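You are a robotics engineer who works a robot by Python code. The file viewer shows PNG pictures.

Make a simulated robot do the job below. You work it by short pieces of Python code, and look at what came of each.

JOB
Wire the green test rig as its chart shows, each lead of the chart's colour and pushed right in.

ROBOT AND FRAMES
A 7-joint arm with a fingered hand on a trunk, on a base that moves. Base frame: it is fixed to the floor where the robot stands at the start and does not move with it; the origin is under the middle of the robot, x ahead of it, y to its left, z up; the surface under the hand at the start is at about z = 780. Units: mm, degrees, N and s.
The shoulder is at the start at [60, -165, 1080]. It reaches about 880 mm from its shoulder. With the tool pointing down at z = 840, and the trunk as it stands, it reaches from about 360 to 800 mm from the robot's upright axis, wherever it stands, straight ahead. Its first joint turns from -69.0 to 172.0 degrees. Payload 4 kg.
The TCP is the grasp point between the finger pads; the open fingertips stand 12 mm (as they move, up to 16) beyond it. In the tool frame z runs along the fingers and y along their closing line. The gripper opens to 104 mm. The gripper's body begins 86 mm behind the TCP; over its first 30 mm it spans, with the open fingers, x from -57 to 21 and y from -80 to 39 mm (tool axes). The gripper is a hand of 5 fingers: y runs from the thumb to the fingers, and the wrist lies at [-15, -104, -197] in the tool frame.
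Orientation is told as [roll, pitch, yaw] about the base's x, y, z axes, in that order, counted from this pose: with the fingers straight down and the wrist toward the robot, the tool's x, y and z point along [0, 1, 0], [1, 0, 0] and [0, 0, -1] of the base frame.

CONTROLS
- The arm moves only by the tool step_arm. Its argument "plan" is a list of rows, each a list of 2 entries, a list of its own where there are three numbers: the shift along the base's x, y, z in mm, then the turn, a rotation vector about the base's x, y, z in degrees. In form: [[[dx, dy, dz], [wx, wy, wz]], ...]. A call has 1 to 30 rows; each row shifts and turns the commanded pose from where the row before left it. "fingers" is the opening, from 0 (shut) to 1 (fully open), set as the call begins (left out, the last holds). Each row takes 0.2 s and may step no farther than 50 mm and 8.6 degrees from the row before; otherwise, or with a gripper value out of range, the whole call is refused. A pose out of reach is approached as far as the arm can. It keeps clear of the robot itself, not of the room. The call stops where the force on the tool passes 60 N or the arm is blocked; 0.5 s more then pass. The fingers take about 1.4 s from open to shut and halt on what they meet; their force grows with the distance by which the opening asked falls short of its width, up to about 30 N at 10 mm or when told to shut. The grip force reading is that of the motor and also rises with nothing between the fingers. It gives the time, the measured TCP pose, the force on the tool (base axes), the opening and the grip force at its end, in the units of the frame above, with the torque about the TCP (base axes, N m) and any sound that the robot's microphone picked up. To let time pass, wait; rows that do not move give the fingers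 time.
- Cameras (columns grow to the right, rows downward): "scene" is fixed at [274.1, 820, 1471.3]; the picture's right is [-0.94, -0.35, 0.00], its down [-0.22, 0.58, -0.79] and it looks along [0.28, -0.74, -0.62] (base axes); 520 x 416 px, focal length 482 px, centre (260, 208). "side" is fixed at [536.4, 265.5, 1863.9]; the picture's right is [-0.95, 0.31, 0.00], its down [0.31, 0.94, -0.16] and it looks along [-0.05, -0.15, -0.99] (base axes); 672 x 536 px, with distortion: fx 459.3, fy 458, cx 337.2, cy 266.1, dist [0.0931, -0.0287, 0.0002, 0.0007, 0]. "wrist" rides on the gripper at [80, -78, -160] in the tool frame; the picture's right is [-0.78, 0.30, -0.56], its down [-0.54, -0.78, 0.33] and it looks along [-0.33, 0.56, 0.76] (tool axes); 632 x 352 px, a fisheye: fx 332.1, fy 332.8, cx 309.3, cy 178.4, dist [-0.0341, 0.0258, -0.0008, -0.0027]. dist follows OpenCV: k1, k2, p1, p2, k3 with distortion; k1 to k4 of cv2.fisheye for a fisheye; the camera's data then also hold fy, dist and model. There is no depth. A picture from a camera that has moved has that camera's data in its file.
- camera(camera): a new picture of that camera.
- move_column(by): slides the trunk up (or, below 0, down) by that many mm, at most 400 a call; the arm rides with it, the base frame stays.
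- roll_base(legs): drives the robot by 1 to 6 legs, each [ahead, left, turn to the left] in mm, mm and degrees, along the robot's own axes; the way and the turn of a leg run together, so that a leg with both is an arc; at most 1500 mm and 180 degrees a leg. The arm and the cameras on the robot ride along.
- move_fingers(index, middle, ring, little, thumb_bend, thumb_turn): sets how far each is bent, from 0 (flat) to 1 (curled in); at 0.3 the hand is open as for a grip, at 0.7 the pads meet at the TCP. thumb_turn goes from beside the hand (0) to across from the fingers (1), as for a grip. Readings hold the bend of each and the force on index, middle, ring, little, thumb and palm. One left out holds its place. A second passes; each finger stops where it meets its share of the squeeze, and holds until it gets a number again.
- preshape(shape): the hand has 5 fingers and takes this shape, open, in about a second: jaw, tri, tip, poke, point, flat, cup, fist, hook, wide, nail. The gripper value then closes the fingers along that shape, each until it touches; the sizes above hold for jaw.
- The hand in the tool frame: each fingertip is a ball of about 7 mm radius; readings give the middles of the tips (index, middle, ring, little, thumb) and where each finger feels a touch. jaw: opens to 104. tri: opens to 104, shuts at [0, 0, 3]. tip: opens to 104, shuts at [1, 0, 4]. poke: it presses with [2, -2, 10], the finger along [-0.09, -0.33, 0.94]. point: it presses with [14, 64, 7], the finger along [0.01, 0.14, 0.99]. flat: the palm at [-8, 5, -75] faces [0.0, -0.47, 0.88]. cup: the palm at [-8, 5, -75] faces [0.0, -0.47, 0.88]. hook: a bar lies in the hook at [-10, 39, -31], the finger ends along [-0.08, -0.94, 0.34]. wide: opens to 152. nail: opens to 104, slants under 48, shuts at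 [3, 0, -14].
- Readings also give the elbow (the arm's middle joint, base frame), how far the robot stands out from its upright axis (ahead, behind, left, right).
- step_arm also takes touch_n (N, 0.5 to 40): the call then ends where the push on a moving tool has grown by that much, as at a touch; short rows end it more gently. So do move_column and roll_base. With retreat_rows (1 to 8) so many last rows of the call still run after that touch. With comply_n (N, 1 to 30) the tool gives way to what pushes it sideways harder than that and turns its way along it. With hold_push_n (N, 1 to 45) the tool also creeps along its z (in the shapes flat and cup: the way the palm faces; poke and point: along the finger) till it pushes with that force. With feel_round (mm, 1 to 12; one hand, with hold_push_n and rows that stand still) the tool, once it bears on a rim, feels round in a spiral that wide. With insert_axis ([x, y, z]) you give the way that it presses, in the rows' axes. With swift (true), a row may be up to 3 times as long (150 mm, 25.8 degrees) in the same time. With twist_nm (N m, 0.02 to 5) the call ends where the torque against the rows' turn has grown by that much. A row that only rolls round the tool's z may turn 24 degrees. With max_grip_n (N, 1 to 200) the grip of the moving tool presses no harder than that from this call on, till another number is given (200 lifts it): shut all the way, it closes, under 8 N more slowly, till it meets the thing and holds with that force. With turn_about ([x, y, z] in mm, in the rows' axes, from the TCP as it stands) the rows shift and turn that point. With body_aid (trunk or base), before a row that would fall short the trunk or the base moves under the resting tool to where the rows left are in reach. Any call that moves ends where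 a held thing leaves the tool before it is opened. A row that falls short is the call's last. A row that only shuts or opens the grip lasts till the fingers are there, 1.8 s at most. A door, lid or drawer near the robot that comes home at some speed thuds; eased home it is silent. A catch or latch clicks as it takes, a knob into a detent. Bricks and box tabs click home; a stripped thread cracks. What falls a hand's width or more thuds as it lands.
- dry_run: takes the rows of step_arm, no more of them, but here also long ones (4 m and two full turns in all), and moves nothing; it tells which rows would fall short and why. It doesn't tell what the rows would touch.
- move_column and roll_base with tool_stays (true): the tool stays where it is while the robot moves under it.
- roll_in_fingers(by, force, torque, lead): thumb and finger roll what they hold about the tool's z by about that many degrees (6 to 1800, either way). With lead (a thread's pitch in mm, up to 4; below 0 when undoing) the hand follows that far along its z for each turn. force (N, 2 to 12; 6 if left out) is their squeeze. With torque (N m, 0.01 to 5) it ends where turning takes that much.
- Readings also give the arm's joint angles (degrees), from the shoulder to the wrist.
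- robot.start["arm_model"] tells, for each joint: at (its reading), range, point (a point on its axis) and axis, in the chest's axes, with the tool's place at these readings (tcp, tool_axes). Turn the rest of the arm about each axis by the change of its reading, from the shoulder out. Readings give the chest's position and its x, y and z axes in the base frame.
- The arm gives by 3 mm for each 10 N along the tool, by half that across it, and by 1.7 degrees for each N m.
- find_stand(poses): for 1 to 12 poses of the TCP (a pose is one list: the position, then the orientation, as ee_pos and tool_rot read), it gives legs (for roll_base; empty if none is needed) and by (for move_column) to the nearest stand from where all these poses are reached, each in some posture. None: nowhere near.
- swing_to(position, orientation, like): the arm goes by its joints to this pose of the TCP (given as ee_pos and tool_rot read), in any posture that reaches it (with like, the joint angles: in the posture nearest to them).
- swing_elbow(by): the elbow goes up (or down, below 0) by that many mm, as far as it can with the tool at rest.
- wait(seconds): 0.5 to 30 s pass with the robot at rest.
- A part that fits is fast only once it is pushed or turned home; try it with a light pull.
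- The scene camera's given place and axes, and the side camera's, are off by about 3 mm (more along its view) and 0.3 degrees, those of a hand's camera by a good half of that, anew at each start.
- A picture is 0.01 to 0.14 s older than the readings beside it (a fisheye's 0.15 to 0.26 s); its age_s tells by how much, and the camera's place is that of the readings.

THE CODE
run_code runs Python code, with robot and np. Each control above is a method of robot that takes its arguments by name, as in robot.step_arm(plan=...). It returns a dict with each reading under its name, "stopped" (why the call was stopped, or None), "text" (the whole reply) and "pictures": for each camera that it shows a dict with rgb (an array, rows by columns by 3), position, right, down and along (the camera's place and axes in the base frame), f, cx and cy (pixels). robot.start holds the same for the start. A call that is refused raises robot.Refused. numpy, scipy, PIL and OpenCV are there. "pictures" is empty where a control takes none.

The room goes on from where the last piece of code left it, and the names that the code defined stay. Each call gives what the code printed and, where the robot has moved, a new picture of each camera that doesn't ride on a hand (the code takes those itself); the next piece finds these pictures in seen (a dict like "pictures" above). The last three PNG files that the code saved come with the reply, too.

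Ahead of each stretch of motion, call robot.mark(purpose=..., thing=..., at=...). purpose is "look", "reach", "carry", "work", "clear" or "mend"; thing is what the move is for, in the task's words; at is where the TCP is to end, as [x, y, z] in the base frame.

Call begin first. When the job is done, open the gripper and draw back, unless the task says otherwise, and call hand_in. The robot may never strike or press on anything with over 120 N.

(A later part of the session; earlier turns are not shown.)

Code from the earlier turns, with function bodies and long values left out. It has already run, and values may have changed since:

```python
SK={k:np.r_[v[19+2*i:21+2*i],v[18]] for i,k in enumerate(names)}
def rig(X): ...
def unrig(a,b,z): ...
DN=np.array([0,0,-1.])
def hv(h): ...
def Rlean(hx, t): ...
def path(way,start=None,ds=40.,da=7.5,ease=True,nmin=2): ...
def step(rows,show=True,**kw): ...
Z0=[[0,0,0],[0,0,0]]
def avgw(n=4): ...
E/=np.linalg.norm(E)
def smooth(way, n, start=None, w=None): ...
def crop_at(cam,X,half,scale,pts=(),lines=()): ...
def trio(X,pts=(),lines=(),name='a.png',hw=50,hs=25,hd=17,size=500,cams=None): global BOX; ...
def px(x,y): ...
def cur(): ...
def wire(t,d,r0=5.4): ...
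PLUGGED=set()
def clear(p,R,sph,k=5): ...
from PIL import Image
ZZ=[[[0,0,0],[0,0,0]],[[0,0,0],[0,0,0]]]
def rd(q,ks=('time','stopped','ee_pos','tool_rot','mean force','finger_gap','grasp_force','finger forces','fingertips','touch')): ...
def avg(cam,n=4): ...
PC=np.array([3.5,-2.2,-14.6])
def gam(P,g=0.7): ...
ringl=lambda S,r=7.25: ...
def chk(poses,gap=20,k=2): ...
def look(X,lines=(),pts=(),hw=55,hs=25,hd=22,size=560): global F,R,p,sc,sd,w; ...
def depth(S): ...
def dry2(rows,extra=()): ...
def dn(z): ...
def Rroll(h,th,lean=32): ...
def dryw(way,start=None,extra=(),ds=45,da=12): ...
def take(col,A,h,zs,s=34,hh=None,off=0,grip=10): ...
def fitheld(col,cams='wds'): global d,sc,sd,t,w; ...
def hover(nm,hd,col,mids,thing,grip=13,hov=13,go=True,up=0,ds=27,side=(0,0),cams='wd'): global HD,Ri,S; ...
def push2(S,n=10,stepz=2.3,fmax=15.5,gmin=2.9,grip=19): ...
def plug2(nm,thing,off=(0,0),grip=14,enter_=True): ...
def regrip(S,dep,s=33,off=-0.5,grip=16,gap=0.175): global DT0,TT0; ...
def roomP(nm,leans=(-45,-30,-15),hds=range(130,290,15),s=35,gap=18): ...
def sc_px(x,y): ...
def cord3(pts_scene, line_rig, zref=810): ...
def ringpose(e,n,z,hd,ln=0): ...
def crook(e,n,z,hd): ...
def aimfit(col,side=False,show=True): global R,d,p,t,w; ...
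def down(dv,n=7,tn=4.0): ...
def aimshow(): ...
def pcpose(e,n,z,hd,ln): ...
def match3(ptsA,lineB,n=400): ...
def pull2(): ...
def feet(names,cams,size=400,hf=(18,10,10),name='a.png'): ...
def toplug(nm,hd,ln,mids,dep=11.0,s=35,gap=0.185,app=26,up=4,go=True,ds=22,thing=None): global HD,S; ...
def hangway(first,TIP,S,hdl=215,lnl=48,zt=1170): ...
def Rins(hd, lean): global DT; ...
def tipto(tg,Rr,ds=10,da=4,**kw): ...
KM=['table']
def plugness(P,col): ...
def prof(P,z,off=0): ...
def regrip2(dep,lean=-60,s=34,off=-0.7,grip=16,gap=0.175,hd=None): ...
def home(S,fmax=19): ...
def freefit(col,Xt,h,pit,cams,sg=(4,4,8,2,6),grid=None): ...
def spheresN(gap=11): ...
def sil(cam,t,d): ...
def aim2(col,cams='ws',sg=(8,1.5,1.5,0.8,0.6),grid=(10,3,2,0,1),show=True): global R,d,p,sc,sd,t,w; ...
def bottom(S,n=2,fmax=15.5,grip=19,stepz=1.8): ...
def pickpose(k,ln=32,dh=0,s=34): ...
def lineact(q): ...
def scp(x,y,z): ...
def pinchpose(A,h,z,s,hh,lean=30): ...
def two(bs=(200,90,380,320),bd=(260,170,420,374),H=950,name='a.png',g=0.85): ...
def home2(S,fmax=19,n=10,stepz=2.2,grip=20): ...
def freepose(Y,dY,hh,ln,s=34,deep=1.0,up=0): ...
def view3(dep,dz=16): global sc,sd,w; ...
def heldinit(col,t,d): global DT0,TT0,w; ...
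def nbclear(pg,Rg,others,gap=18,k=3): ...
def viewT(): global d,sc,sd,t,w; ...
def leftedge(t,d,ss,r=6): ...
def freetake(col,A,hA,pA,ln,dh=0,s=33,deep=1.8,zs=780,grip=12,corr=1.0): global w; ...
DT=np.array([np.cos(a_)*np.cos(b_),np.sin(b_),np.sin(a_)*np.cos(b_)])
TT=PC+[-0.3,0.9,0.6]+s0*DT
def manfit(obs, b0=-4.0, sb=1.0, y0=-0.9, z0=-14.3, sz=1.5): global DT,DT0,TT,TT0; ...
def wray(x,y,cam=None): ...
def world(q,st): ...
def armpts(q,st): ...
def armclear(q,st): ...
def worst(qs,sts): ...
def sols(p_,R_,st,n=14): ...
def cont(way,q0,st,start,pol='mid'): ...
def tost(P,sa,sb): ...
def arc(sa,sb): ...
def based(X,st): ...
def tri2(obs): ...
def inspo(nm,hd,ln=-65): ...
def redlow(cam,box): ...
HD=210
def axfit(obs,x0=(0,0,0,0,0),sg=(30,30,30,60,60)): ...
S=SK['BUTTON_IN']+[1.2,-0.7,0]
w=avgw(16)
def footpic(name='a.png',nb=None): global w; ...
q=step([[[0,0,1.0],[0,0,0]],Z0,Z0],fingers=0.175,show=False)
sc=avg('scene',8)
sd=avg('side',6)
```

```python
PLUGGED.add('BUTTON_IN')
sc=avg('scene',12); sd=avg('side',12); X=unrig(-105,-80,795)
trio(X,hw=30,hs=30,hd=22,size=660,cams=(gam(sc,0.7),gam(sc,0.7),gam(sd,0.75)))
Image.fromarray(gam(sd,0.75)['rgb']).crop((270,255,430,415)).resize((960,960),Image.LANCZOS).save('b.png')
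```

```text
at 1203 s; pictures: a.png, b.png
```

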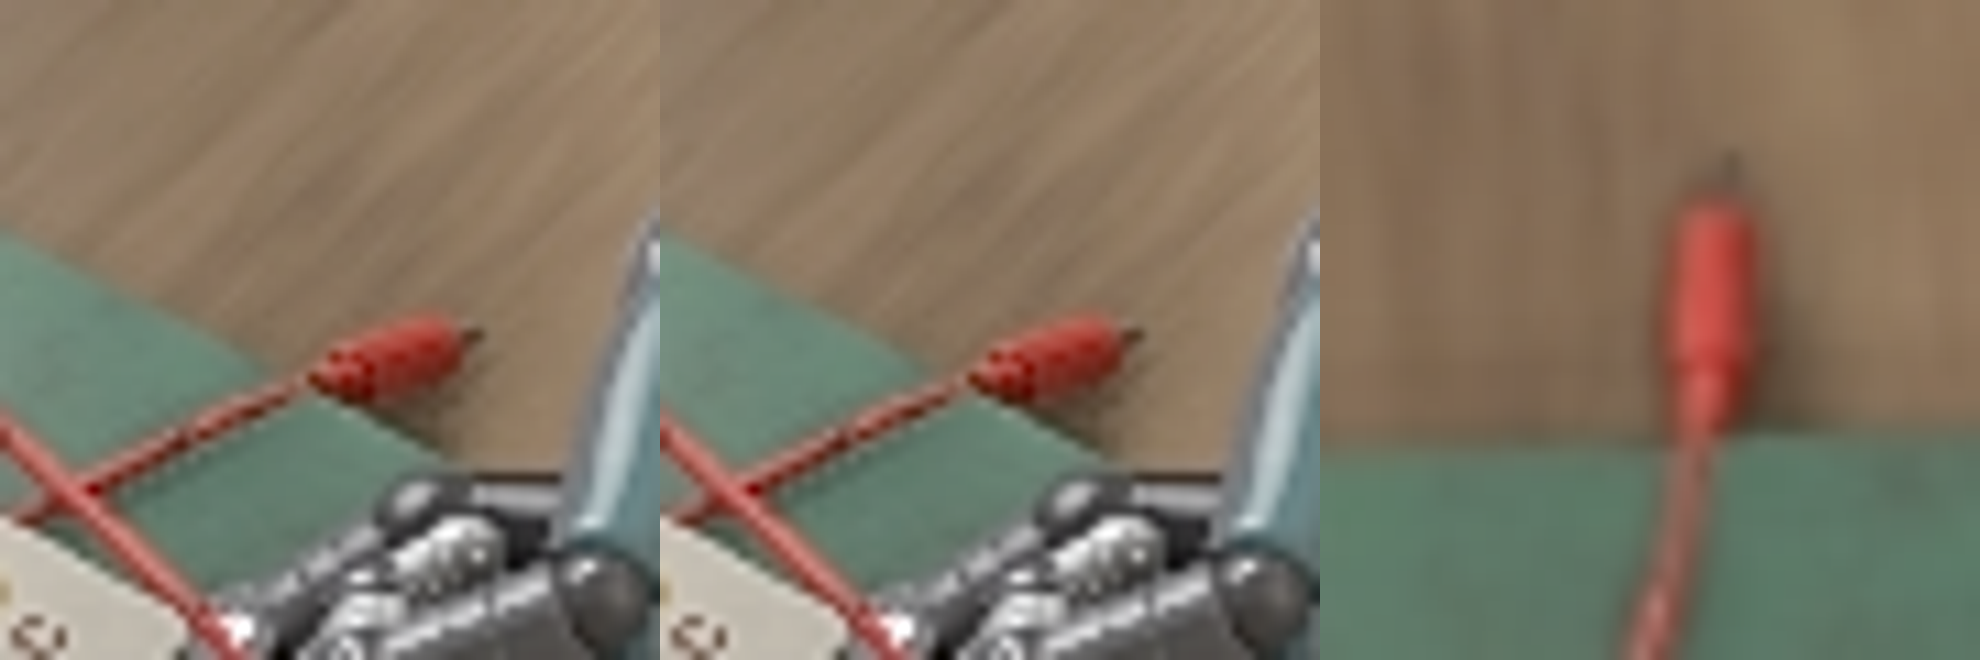

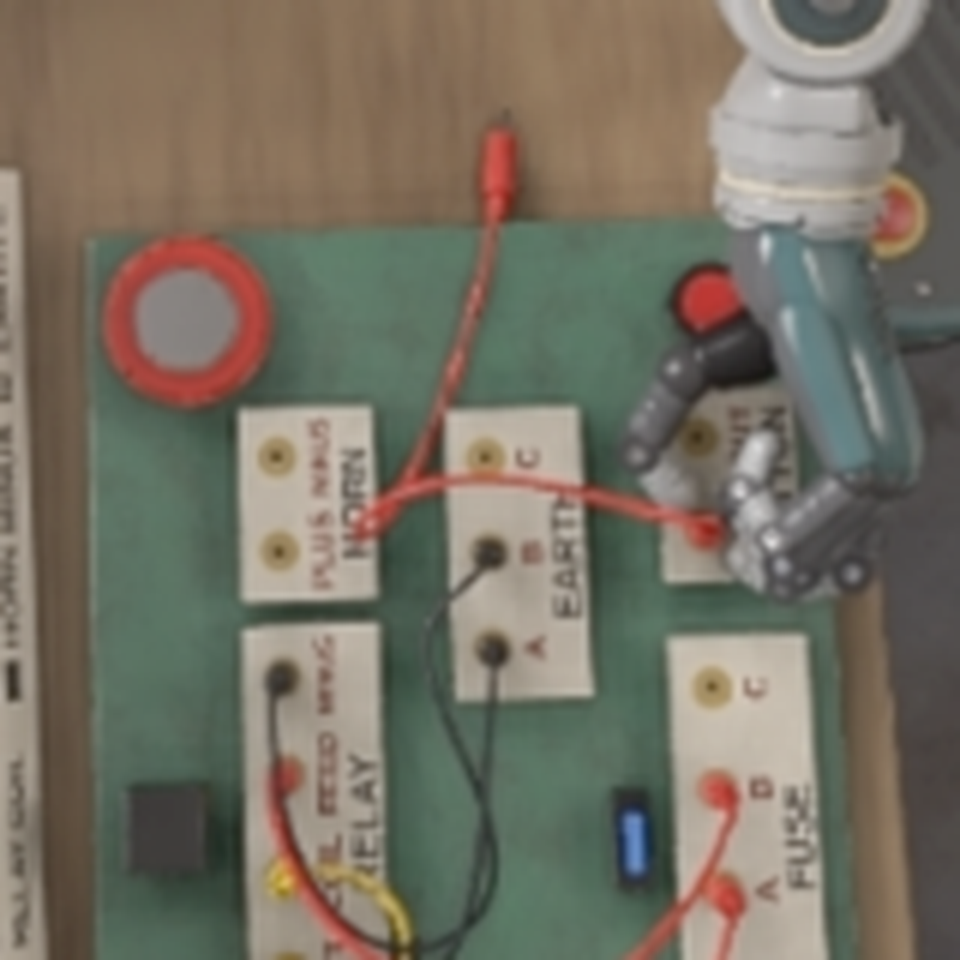

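```python
c1,u1=px(1143,333); c2,u2=px(1732,155); Xt=tri2([(sc,u1),(sd,u2)]); c1,u1=px(972,380); c2,u2=px(1700,425); Xl=tri2([(sc,u1),(sd,u2)]); dd=Xt-Xl
print(rig(Xt),rig(Xl),np.linalg.norm(dd),np.degrees(np.arctan2(dd[1],dd[0]))%360,np.degrees(np.arcsin(-dd[2]/np.linalg.norm(dd))))
KM[0]='table'
A,dA,hA,pA=freefit('R',Xt,np.degrees(np.arctan2(dd[1],dd[0]))%360,22,[sc,sd],grid=(3,3,4,2,6)); print(rig(A),hA,pA)
trio(A-26*dA,lines=wire(A,dA,6),hw=30,hs=30,hd=22,size=660,cams=(gam(sc,0.7),gam(sc,0.7),gam(sd,0.75)))
for ln in (5,10,15): print('pick',ln,clear(*freepose(A,dA,hA,ln,s=33,deep=1.8),spheresN(18),3))
for ln in (-50,-56,-62):
    print(ln,[(hd,clear(SK['FUSE_C']+[0,0,17]-Rlean(hd,ln)@PC,Rlean(hd,ln),spheresN(7),1)[0]) for hd in (235,245,255,265,275)])
```

```text
[-134.43  -92.78  781.1 ] [-89.33 -85.17 800.17] 49.547660774437404 244.13185506330922 22.630306494402443
edges [32, 32] rms 0.33 x [ 0.53 -0.17  1.38 -0.74  1.54] sd [0.8  0.38 1.74 0.77 2.28] bias [ 0.01 -0.54]
[-134.79  -92.06  779.69] 245.50965468613688 23.54009128998769
pick 5 [(-1.6, 'mPIP', 'board'), (2.4, 'mDIP', 'board'), (2.8, 'rPIP', 'board')]
pick 10 [(-3.0, 'mPIP', 'board'), (-0.2, 'rPIP', 'board'), (0.9, 'mDIP', 'board')]
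pick 15 [(-4.5, 'mPIP', 'board'), (-3.4, 'rPIP', 'board'), (-0.6, 'mDIP', 'board')]
-50 [(235, (9.8, 'ttip', 'FUSE')), (245, (9.8, 'ttip', 'FUSE')), (255, (9.8, 'ttip', 'FUSE')), (265, (9.8, 'ttip', 'FUSE')), (275, (6.2, 'iMCP', 'BUTTON_IN'))]
-56 [(235, (5.8, 'tbase', 'BUTTON_IN')), (245, (9.8, 'ttip', 'FUSE')), (255, (9.8, 'ttip', 'FUSE')), (265, (8.0, 'iMCP', 'BUTTON_IN')), (275, (2.4, 'iMCP', 'BUTTON_IN'))]
-62 [(235, (2.2, 'tbase', 'BUTTON_IN')), (245, (9.3, 'tbase', 'BUTTON_IN')), (255, (9.8, 'ttip', 'FUSE')), (265, (6.0, 'iMCP', 'BUTTON_IN')), (275, (-6.1, 'cam', 'horn'))]
at 1203 s; pictures: a.png
```

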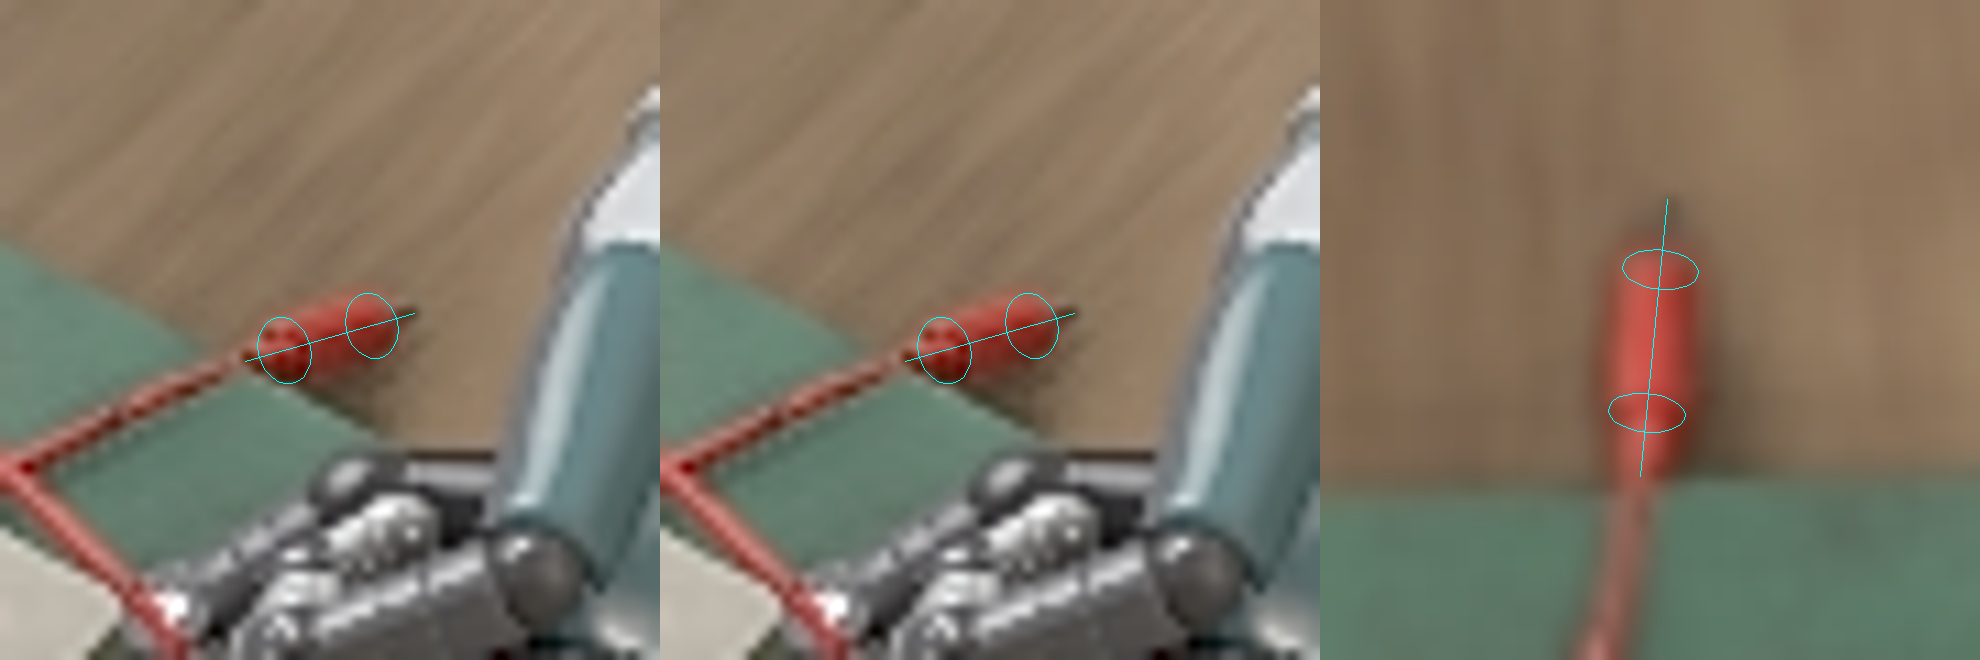

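```python
A=A+[0,0,2.0]
for dh in (-4,0,5,10):
    print(dh,[(ln,s_,clear(*freepose(A,dA,hA+dh,ln,s=s_,deep=1.5),spheresN(18),1)[0][:2]) for ln in (0,5,10) for s_ in (33,)])
print({k:v for k,v in spheresN(18).items()})
```

```text
-4 [(0, 33, (1.6, 'iDIP')), (5, 33, (0.6, 'mPIP')), (10, 33, (-0.7, 'mPIP'))]
0 [(0, 33, (1.9, 'mPIP')), (5, 33, (0.6, 'mPIP')), (10, 33, (-0.7, 'mPIP'))]
5 [(0, 33, (2.0, 'mPIP')), (5, 33, (0.6, 'mPIP')), (10, 33, (-0.7, 'mPIP'))]
10 [(0, 33, (2.9, 'mPIP')), (5, 33, (1.2, 'mPIP')), (10, 33, (-0.6, 'mPIP'))]
{'itip': ([3, 14.5, -13.5], 7), 'iDIP': ([3.5, 31.5, -20.5], 8.5), 'iPIP': ([4, 41.4, -34], 9), 'iP1': ([6, 37.2, -60], 10), 'iMCP': ([9, 29, -85], 12), 'ttip': ([3, -17.5, -15], 8), 'tIP': ([3, -39.5, -21], 9.3), 'tP1': ([2, -42.4, -36], 10), 'tMCP': ([0, -42.75, -52], 12), 'tbase': ([0, -38, -85], 17), 'mPIP': ([-10, 34, -34], 9), 'mDIP': ([-10, 12, -37], 8), 'mtip': ([-9, -3, -50], 7.5), 'rPIP': ([-28, 32, -40], 9), 'rDIP': ([-26, 8, -43], 8), 'rtip': ([-25, -6, -57], 7.5), 'lPIP': ([-45, 24, -48], 9), 'lDIP': ([-40, 6, -48], 8), 'ltip': ([-36, -8, -63], 7.5), 'lMCP': ([-47, 20, -88], 12), 'palm1': ([-42, -20, -105], 17), 'palm2': ([5, -10, -110], 20), 'flange': ([-15, -60, -140], 42), 'cam': ([85, -87, -170], 24), 'drum': ([-15, -104, -197], 68)}
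at 1203 s; pictures: none, as the robot has not moved
```

```python
p,R=cur(); gp=freepose(A,dA,hA,3,s=33,deep=1.0)
p1=p+20*hv(HD)+[0,0,13]
way=[(p1+14*hv(HD)+[0,0,30],Rlean(214,-55)),pcpose(-65,-140,905,232,-22),(gp[0]+[0,0,50],gp[1]),(gp[0]+[0,0,20],gp[1])]
rows1=[[((p1-p)*u).tolist(),[0,0,0]] for u in (0.25,0.45,0.3)]; rows2,poses=path(way,start=(p1,R),ds=30,da=7.6); PLUGGED.discard('BUTTON_IN'); chk(poses,18); PLUGGED.add('BUTTON_IN'); chk(poses[1:],18); print(len(rows2))
if dry2(rows1+rows2,dn(20)):
    robot.mark(purpose='clear',thing='red plug in BUTTON IN',at=p1.tolist())
    q=step(rows1,show=False); footpic('b.png',nb=SK['BUTTON_OUT']+[1.2,-0.7,0]); wB=w
    robot.mark(purpose='reach',thing='second plug of the red lead',at=gp[0].tolist())
    q=step(rows2+ZZ,fingers=0.175,show=False); rd(q,('time','stopped','ee_pos','mean force','finger_gap','joint angles'))
    w=avgw(6); sc=avg('scene',6); sd=avg('side',6); A2,dA2,hA2,pA2=freefit('R',A,hA,pA,[w,sc,sd],sg=(3,3,5,0.7,4),grid=(4,3,4,0,4)); print(rig(A2),hA2,pA2)
    look(A2-24*dA2,lines=wire(A2,dA2,6),hw=70,hs=34,hd=34,size=560)
```

```text
least clearance [((11.2, 'itip', 'board'), 12), ((19.4, 'ttip', 'BUTTON'), 0), ((20.5, 'itip', 'board'), 11)]
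least clearance [((11.2, 'itip', 'board'), 11), ((16.7, 'itip', 'BUTTON_IN'), 0), ((20.5, 'itip', 'board'), 10)]
12
camera [-123.55 -160.05   14.67]
time 1207.6; stopped None; ee_pos [463.8, 160.0, 800.4]; mean force [-0.1, 0.16, 0.23]; finger_gap 19.1; joint angles [98.3, 9.0, -144.9, 95.4, -20.1, 38.1, 65.9]
edges [23, 0, 0] rms 0.39 x [ 0.49 -1.83 -1.9  -0.02  0.37] sd [0.29 0.31 1.68 0.69 3.31] bias [-0.23  0.    0.  ]
[-135.33  -91.12  781.51] 243.60595093480134 23.912972107845246
at 1208 s; pictures: scene, side, b.png, a.png
```

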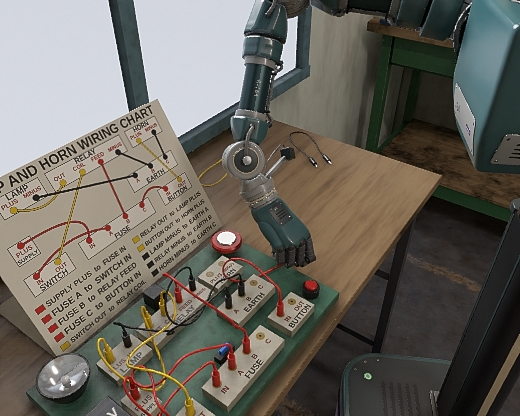

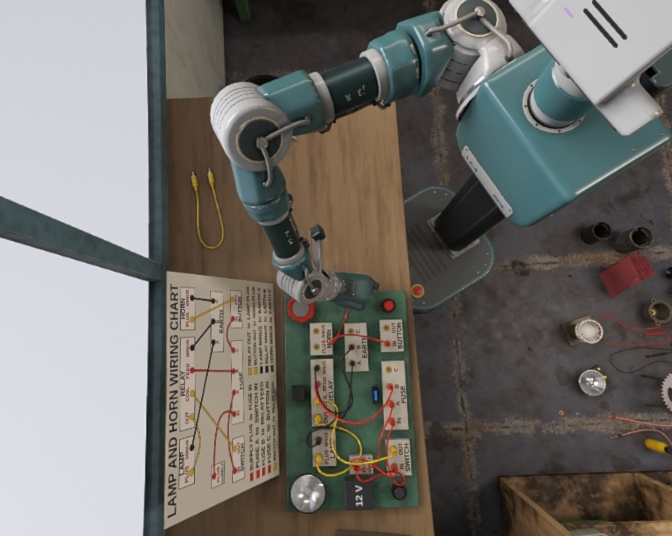

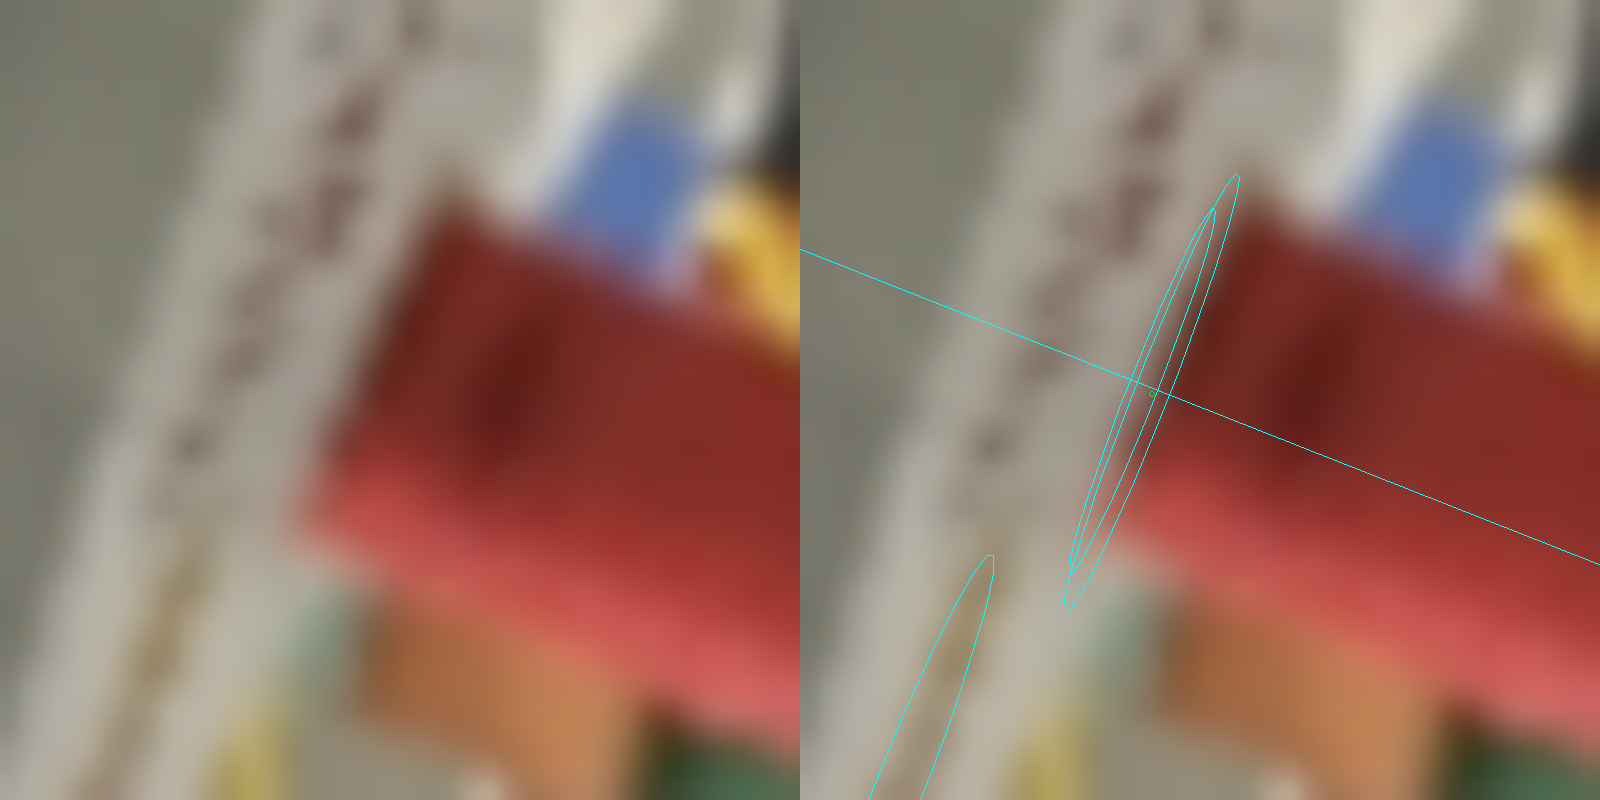

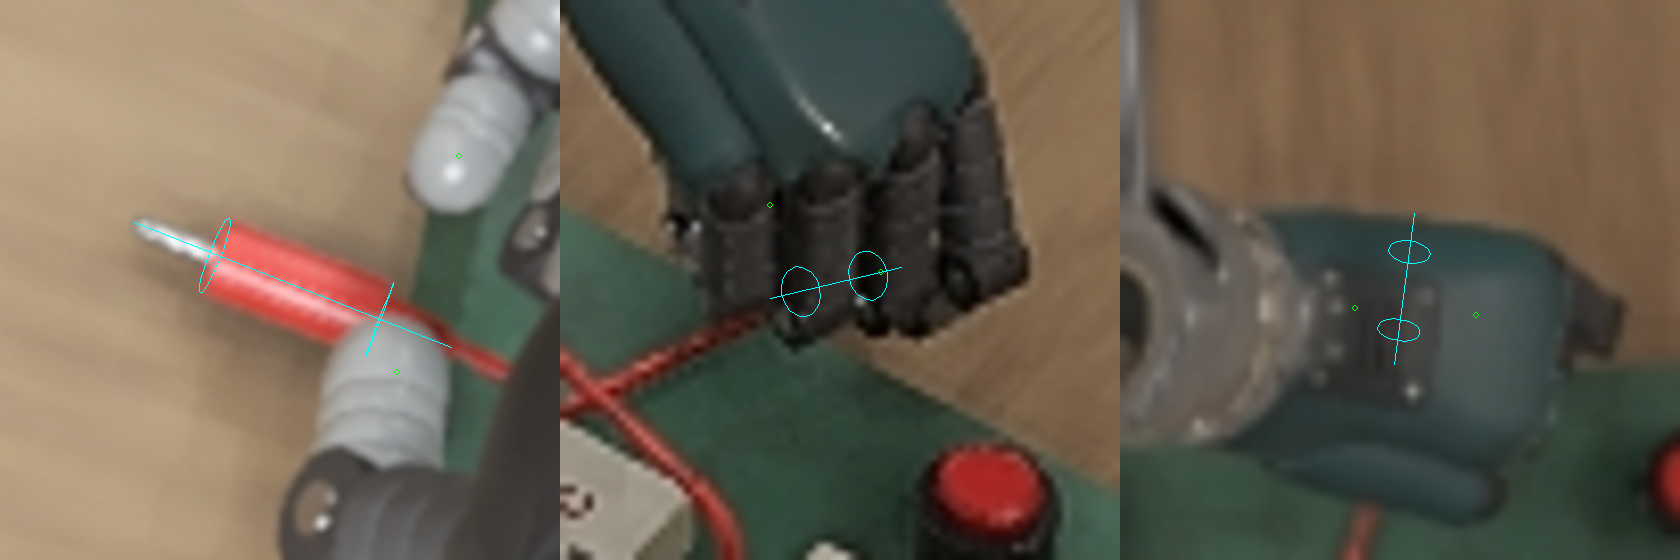

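```python
t,d=freetake('R',A2,hA2,pA2,3,dh=-1,s=33,deep=1.3,corr=0.7)
```

```text
[(1.6, 'mPIP', 'board'), (2.2, 'iDIP', 'board'), (5.2, 'iPIP', 'board'), (5.6, 'mDIP', 'board')]
stopped stopped in row 6: the force on the tool changed by as much as was asked; the commanded pose now lies on the row's line, as far along as the tool got; wrist_force [0.0, -0.8, 0.6]; finger forces [0.1, 1.1, 0.0, 0.0, 0.0, 0.0]; touch [None, [-12.1, 31.9, -22.3], None, None, None]
[13.9, 14.0]
edges [25] rms 0.33 x [ 0.59 -0.05  0.75  0.03  2.22] sd [0.32 0.35 1.98 0.69 3.93] bias [-0.21]
[-134.91  -91.38  780.82] 244.35620100995325 26.13696263609138 plug point - PC in tool [ 0.96  0.12 -1.03]
mean force [0.0, 0.11, 0.98]; finger_gap 6.6; grasp_force 11.8; finger forces [8.8, 1.0, 0.0, 0.0, 8.7, 0.1]; fingertips [[4.3, 9.0, -14.0], [-7.8, -3.4, -55.7], [-25.3, -5.9, -63.7], [-36.2, -7.5, -69.0], [1.9, -12.1, -16.3]]; touch [[3.3, 5.3, -13.9], [-9.2, 26.7, -24.6], None, None, [2.3, -7.3, -14.9]]
edges [23] rms 0.73 x [-4.04 -0.99  0.44  1.08 -0.95] sd [4.21 1.99 0.29 0.79 0.37] bias [-0.]
held: TT [33.5  -4.28  0.68] a 25.2 b -3.3
s 33.7
at 1211 s; pictures: scene, side, a.png
```

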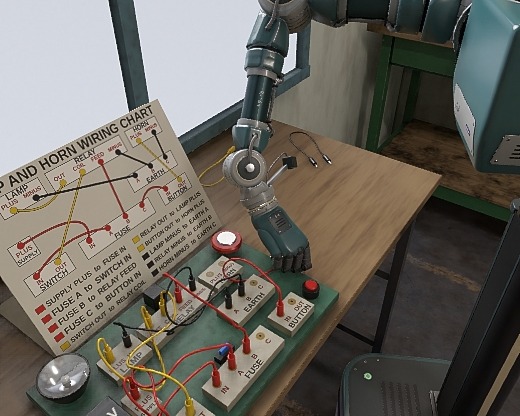

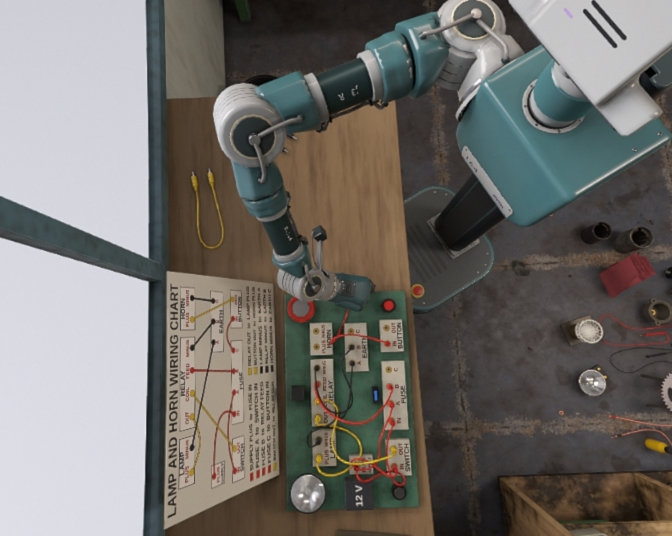

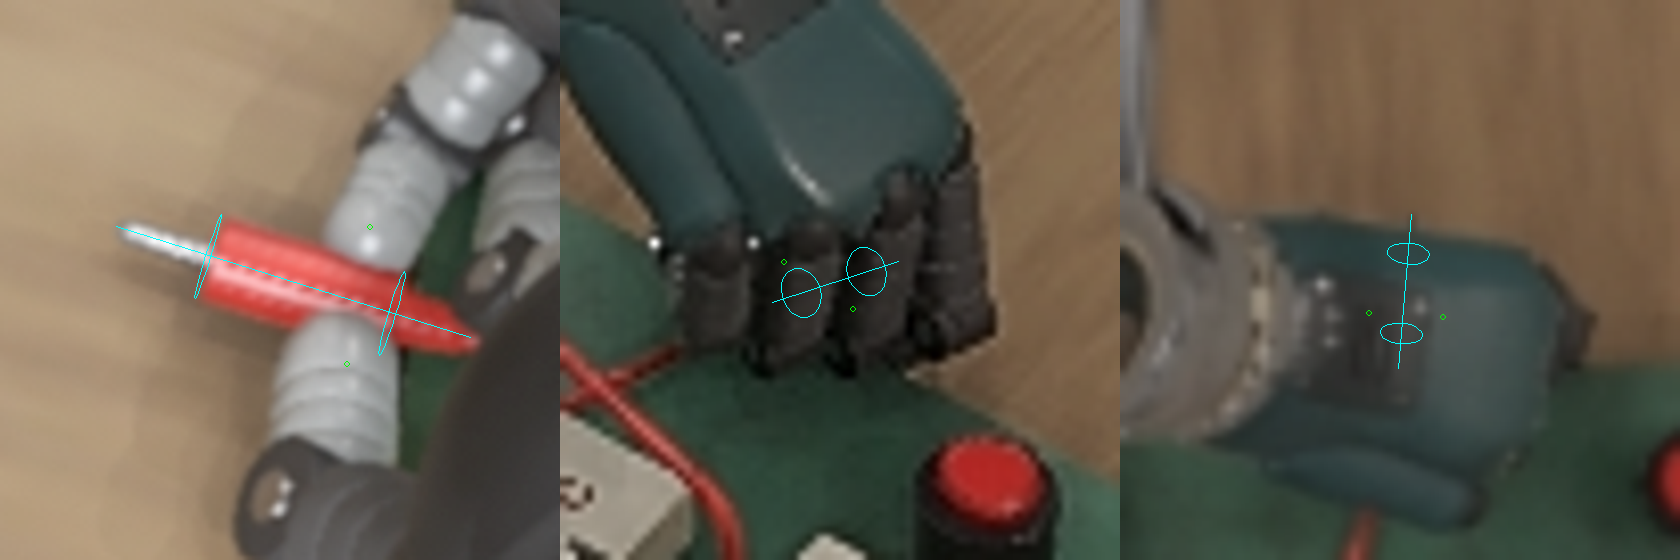

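```python
p,R=cur(); S=SK['FUSE_C'].copy(); HD=250
way=[(p+[0,0,25]-4*E,R),pcpose(-112,-100,930,247,5),pcpose(-68,-125,1045,252,5),pcpose(32,-135,1098,262,0),pcpose(120,-170,1070,272,-15),pcpose(165,-200,1003,278,-35)]
rows=smooth(way,22,w=0.8); poses=path(way)[1]; chk(poses[2:],7); print(len(rows))
Ri=Rins(HD,-62); ph=S+[0,0,12]-Ri@TT
way2=[pcpose(150,-195,950,272,-52),pcpose(108,-168,900,256,-60),(ph,Ri)]
ok,d_,n_=dryw(way+way2,extra=dn(25)); print(ok,'' if ok else d_['text'][:500])
if ok:
    robot.mark(purpose='carry',thing='red plug to FUSE C',at=ph.tolist())
    q=step(rows+ZZ,show=False); rd(q,('time','stopped','ee_pos','mean force','finger_gap','finger forces','touch','joint angles'))
    sc=avg('scene',3); sd=avg('side',3); two(bs=(170,170,380,400),bd=(290,270,470,460))
```

```text
least clearance [((40.9, 'itip', 'board'), 0), ((81.3, 'iDIP', 'button'), 1), ((117.6, 'iDIP', 'button'), 2)]
23
True 
time 1217.0; stopped None; ee_pos [428.6, 458.0, 994.1]; mean force [0.06, -0.09, -0.26]; finger_gap 6.6; finger forces [8.7, 0.0, 0.1, 0.1, 8.6, 0.0]; touch [[3.2, 4.2, -14.1], None, None, None, [2.4, -7.0, -13.5]]; joint angles [82.5, -8.2, -90.9, 68.0, -51.0, 66.2, 58.9]
at 1217 s; pictures: scene, side, a.png
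```

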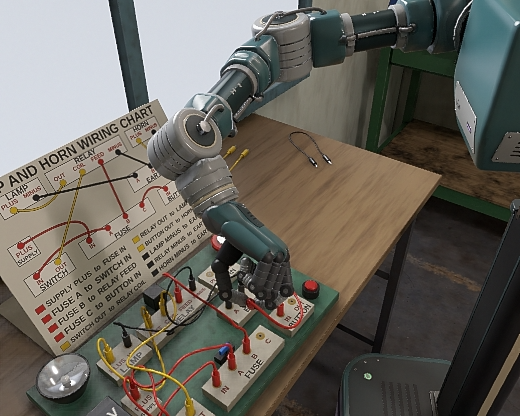

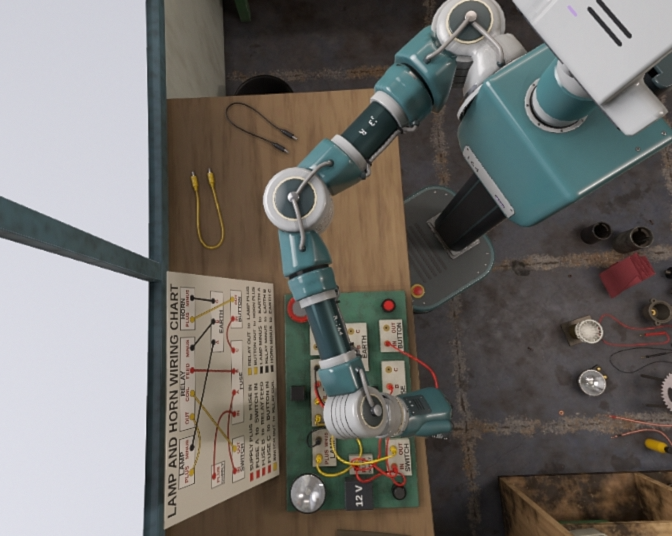

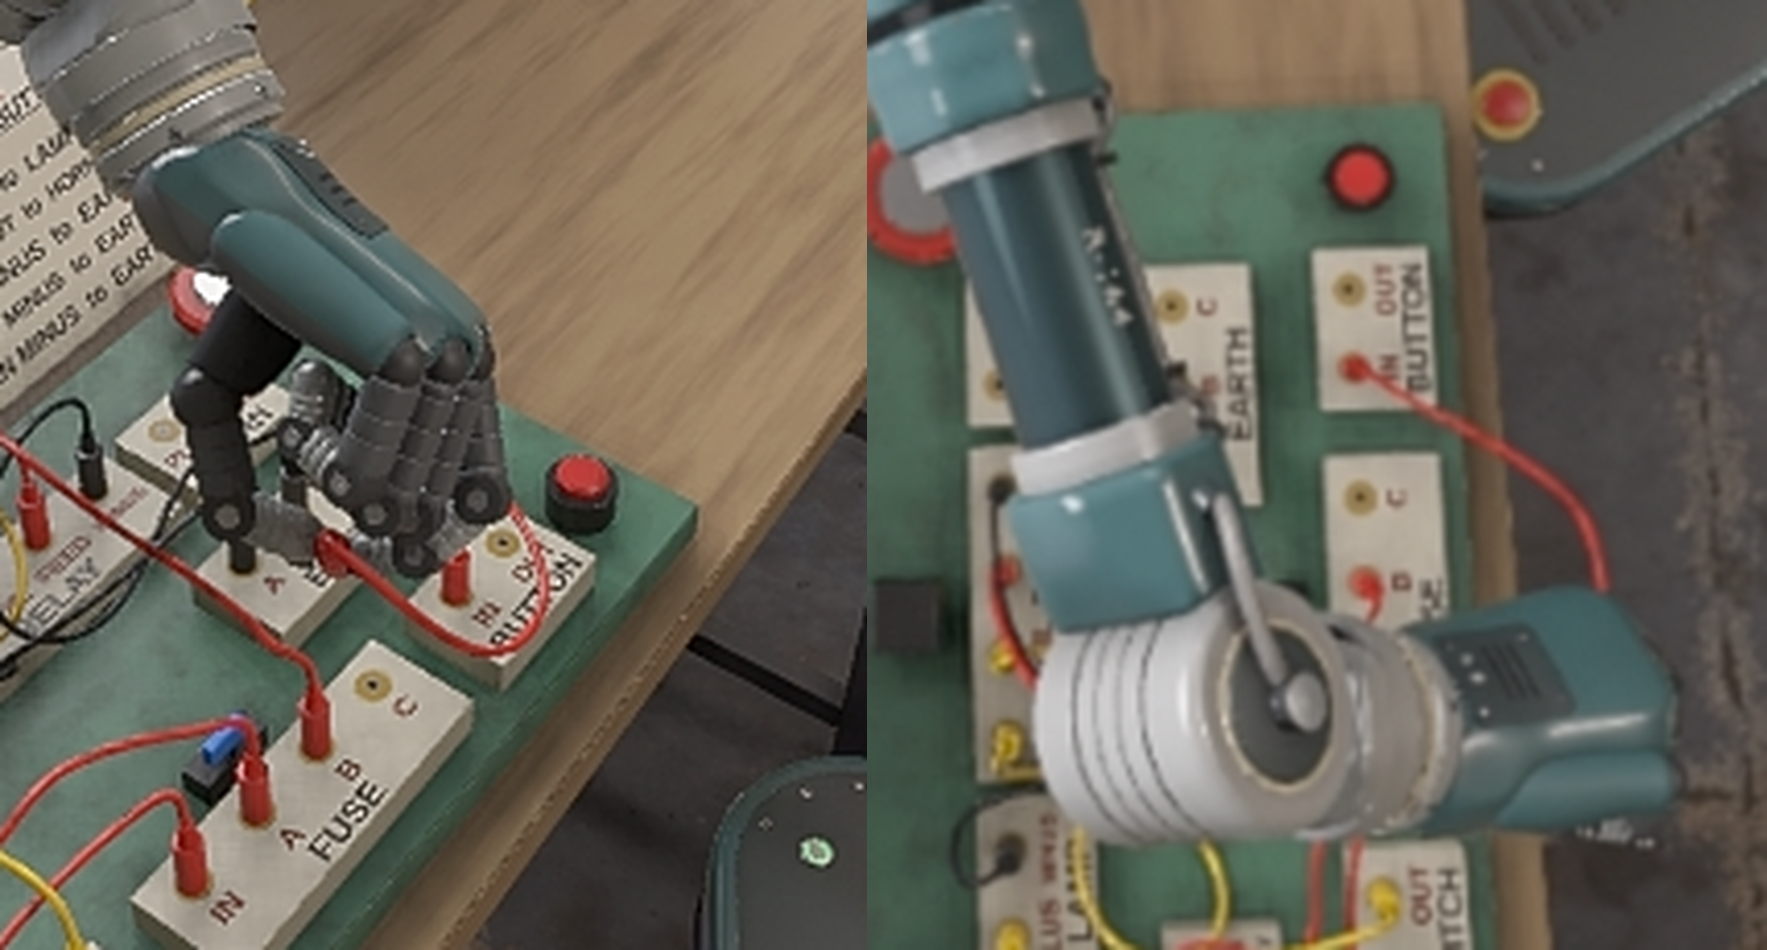

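```python
way2=[pcpose(135,-192,958,270,-52),pcpose(97,-167,905,255,-60),(ph,Ri)]
rows=smooth(way2,11,w=0.9); chk(path(way2)[1],7)
q=step(rows+ZZ,show=False); rd(q,('time','stopped','ee_pos','tool_rot','mean force','finger_gap','finger forces','touch','joint angles'))
KM[0]='bright'; lat,al,sd_,al_=aim2('R','wds',sg=(8,1.5,1.5,0.8,0.6))
```

```text
least clearance [((23.5, 'itip', 'FUSE_B'), 7), ((30.0, 'ttip', 'FUSE_B'), 6), ((50.4, 'ttip', 'FUSE_B'), 5)]
time 1220.3; stopped None; ee_pos [453.4, 375.0, 864.1]; tool_rot [-61.9, -2.9, 158.1]; mean force [-0.19, 0.02, 0.27]; finger_gap 5.2; finger forces [10.0, 0.1, 0.1, 0.0, 10.0, 0.0]; touch [[4.2, 4.3, -13.3], None, None, None, [3.6, -7.5, -13.5]]; joint angles [55.1, 21.1, -94.6, 97.2, -68.4, 16.3, 49.3]
edges [10, 15, 17] rms 0.55 x [ 1.82 -0.77  0.39  0.55 -0.43] sd [1.77 1.01 0.19 0.44 0.24] bias [ 0.67 -0.08  0.24]
held: TT [33.1  -5.18  2.28] a 27.0 b -4.0
ring seen: side 0.7 along -1.3 score 0.21 | tip-S [ 1.36 -0.08 12.2 ] | side as seen 0.6, along by model -0.2 | tilt 2
at 1220 s; pictures: scene, side, a.png
```

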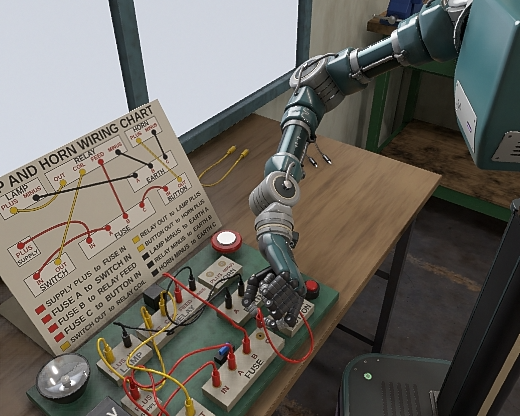

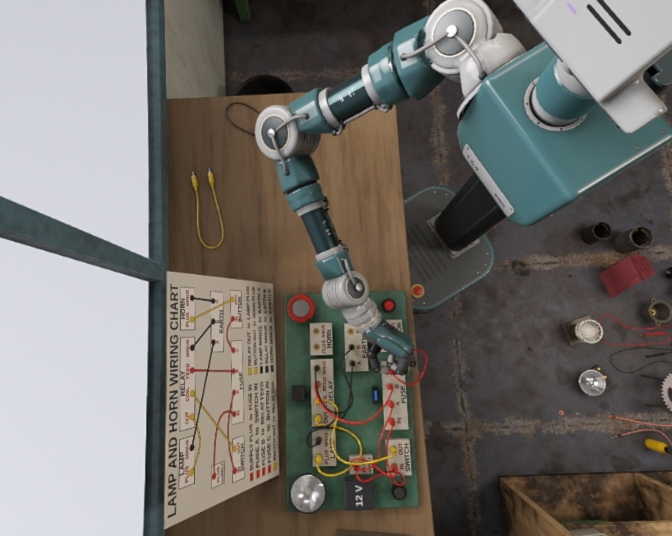

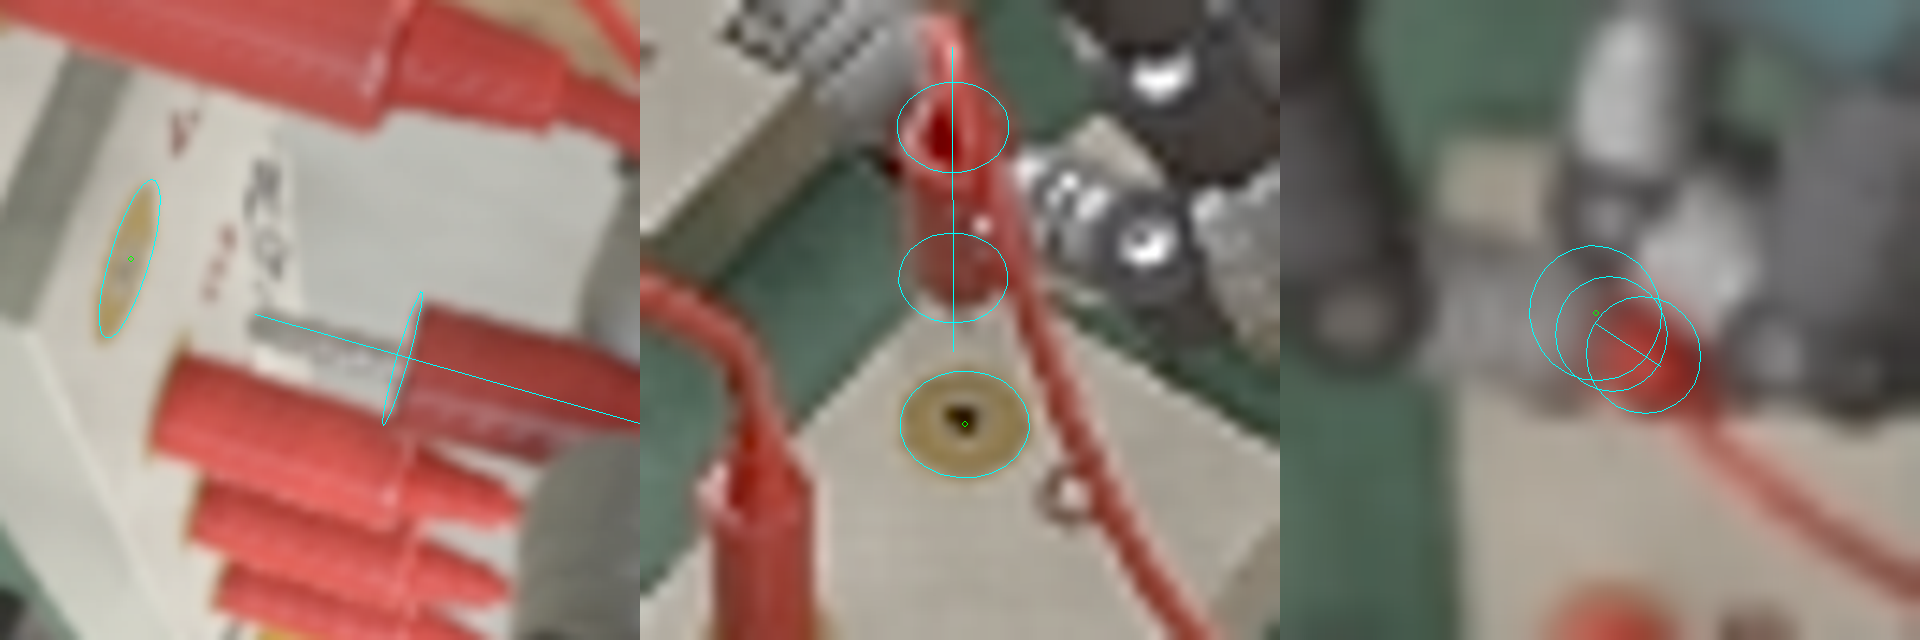

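```python
rows=[[[-0.3,0.1,-2.5],[0,0,0]],[[-0.6,0.3,-4],[0,0,0]],[[-0.2,0.1,-2.5],[0,0,0]]]
q=step(rows+ZZ,show=False); rd(q,('stopped','mean force','finger_gap','finger forces','touch'))
TT0,DT0=TT.copy(),DT.copy(); lat,al,sd_,al_=aim2('R','wds',sg=(3,1.5,1.0,0.6,0.5),grid=(3,2,1,0,1))
```

```text
stopped None; mean force [0.4, -0.04, -0.21]; finger_gap 5.0; finger forces [10.0, 0.0, 0.1, 0.0, 10.0, 0.0]; touch [[4.5, 4.3, -12.9], None, None, None, [2.2, -7.1, -13.2]]
edges [5, 15, 16] rms 0.49 x [ 1.17  0.38 -0.1   0.2   0.08] sd [1.61 1.16 0.3  0.39 0.32] bias [0.42 0.11 0.37]
held: TT [32.61 -4.87  3.04] a 28.2 b -3.7
ring seen: side 0.8 along -1.9 score 0.16 | tip-S [0.34 1.98 1.77] | side as seen -0.4, along by model 2.0 | tilt 1
at 1221 s; pictures: scene, side, a.png
```

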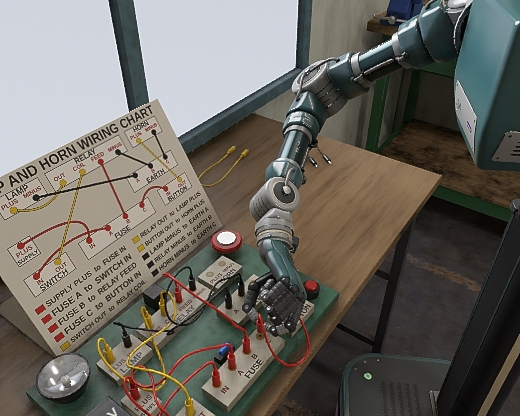

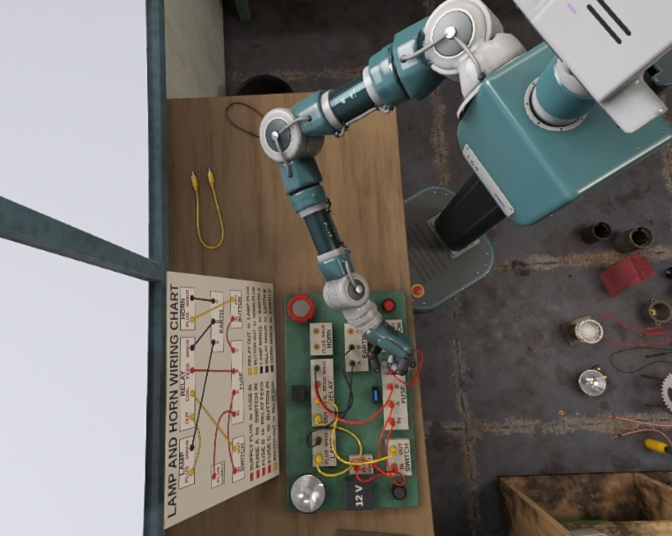

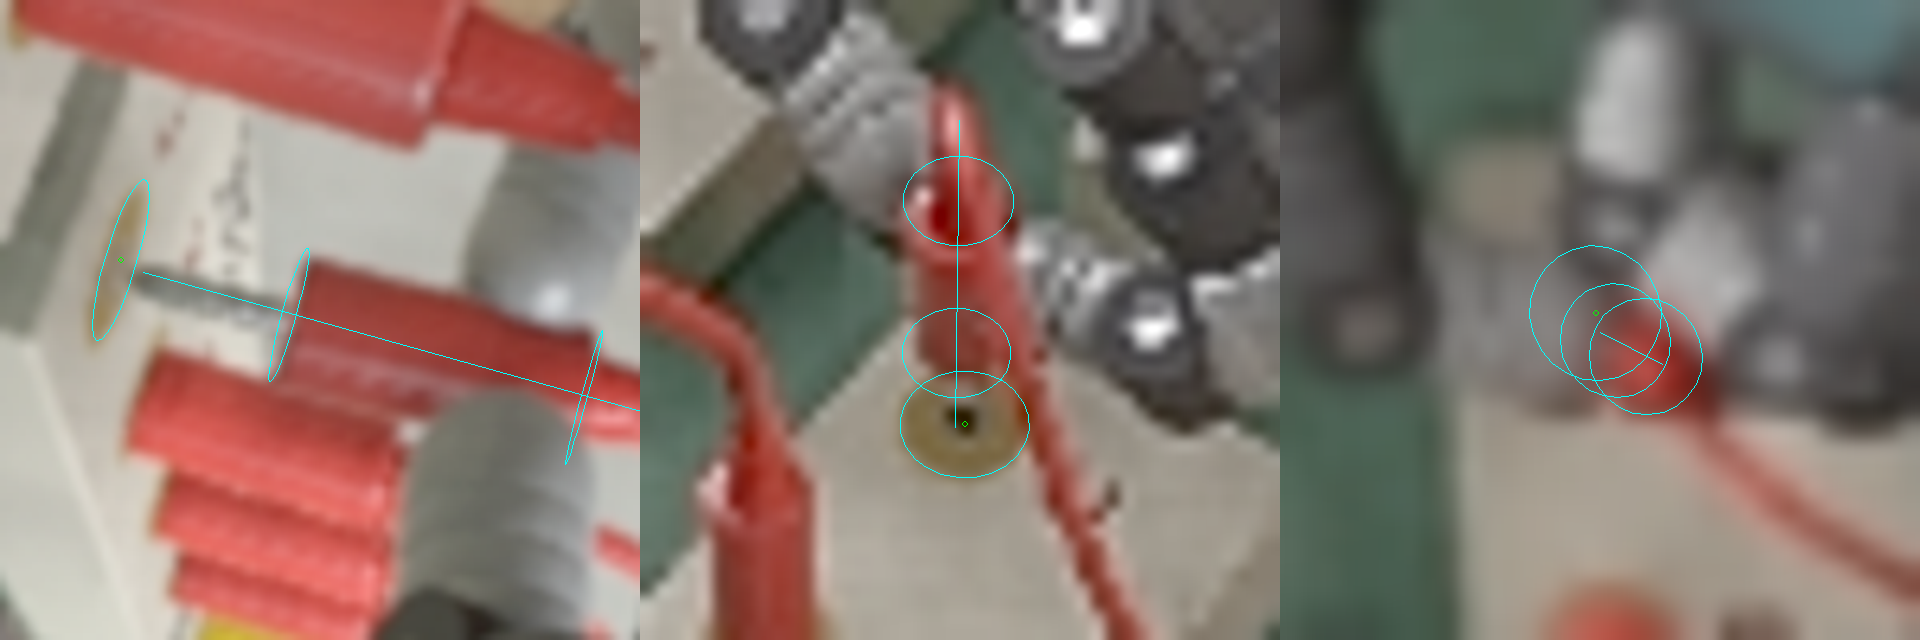

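```python
p,R=cur(); robot.mark(purpose='work',thing='red plug into FUSE C',at=(p-[0,0,16]).tolist())
rows=[[[-0.2,-0.7,-0.4],[0,0,0]],[[-0.1,-0.2,-0.8],[0,0,0]]]+dn(1.0)*9
q=step(rows,touch_n=2.7,show=False); print(q['stopped']); rd(q,('wrist_force','wrist_torque','finger_gap','finger forces','touch')); print('depth',depth(S))
p,R=cur(); t=p+R@TT; d=R@DT; w=avgw(8); sc=avg('scene',10); sd=avg('side',8); print(t-S)
trio(S+[0,0,16],lines=wire(t,d,6)+[ringl(S)],pts=[S],hw=50,hs=22,hd=16,size=640,cams=(gam(w,0.75),gam(sc,0.65),gam(sd,0.75)))
```

```text
stopped in row 7: the force on the tool changed by as much as was asked; the commanded pose now lies on the row's line, as far along as the tool got
wrist_force [0.0, 1.1, 1.7]; wrist_torque [0.03, 0.02, -0.01]; finger_gap 5.0; finger forces [10.2, 0.0, 0.0, 0.1, 10.0, 0.0]; touch [[4.4, 4.6, -12.7], None, None, None, [3.0, -7.0, -13.5]]
depth 1.422238339391356
[-1.81  1.79 -1.42]
at 1223 s; pictures: scene, side, a.png
```

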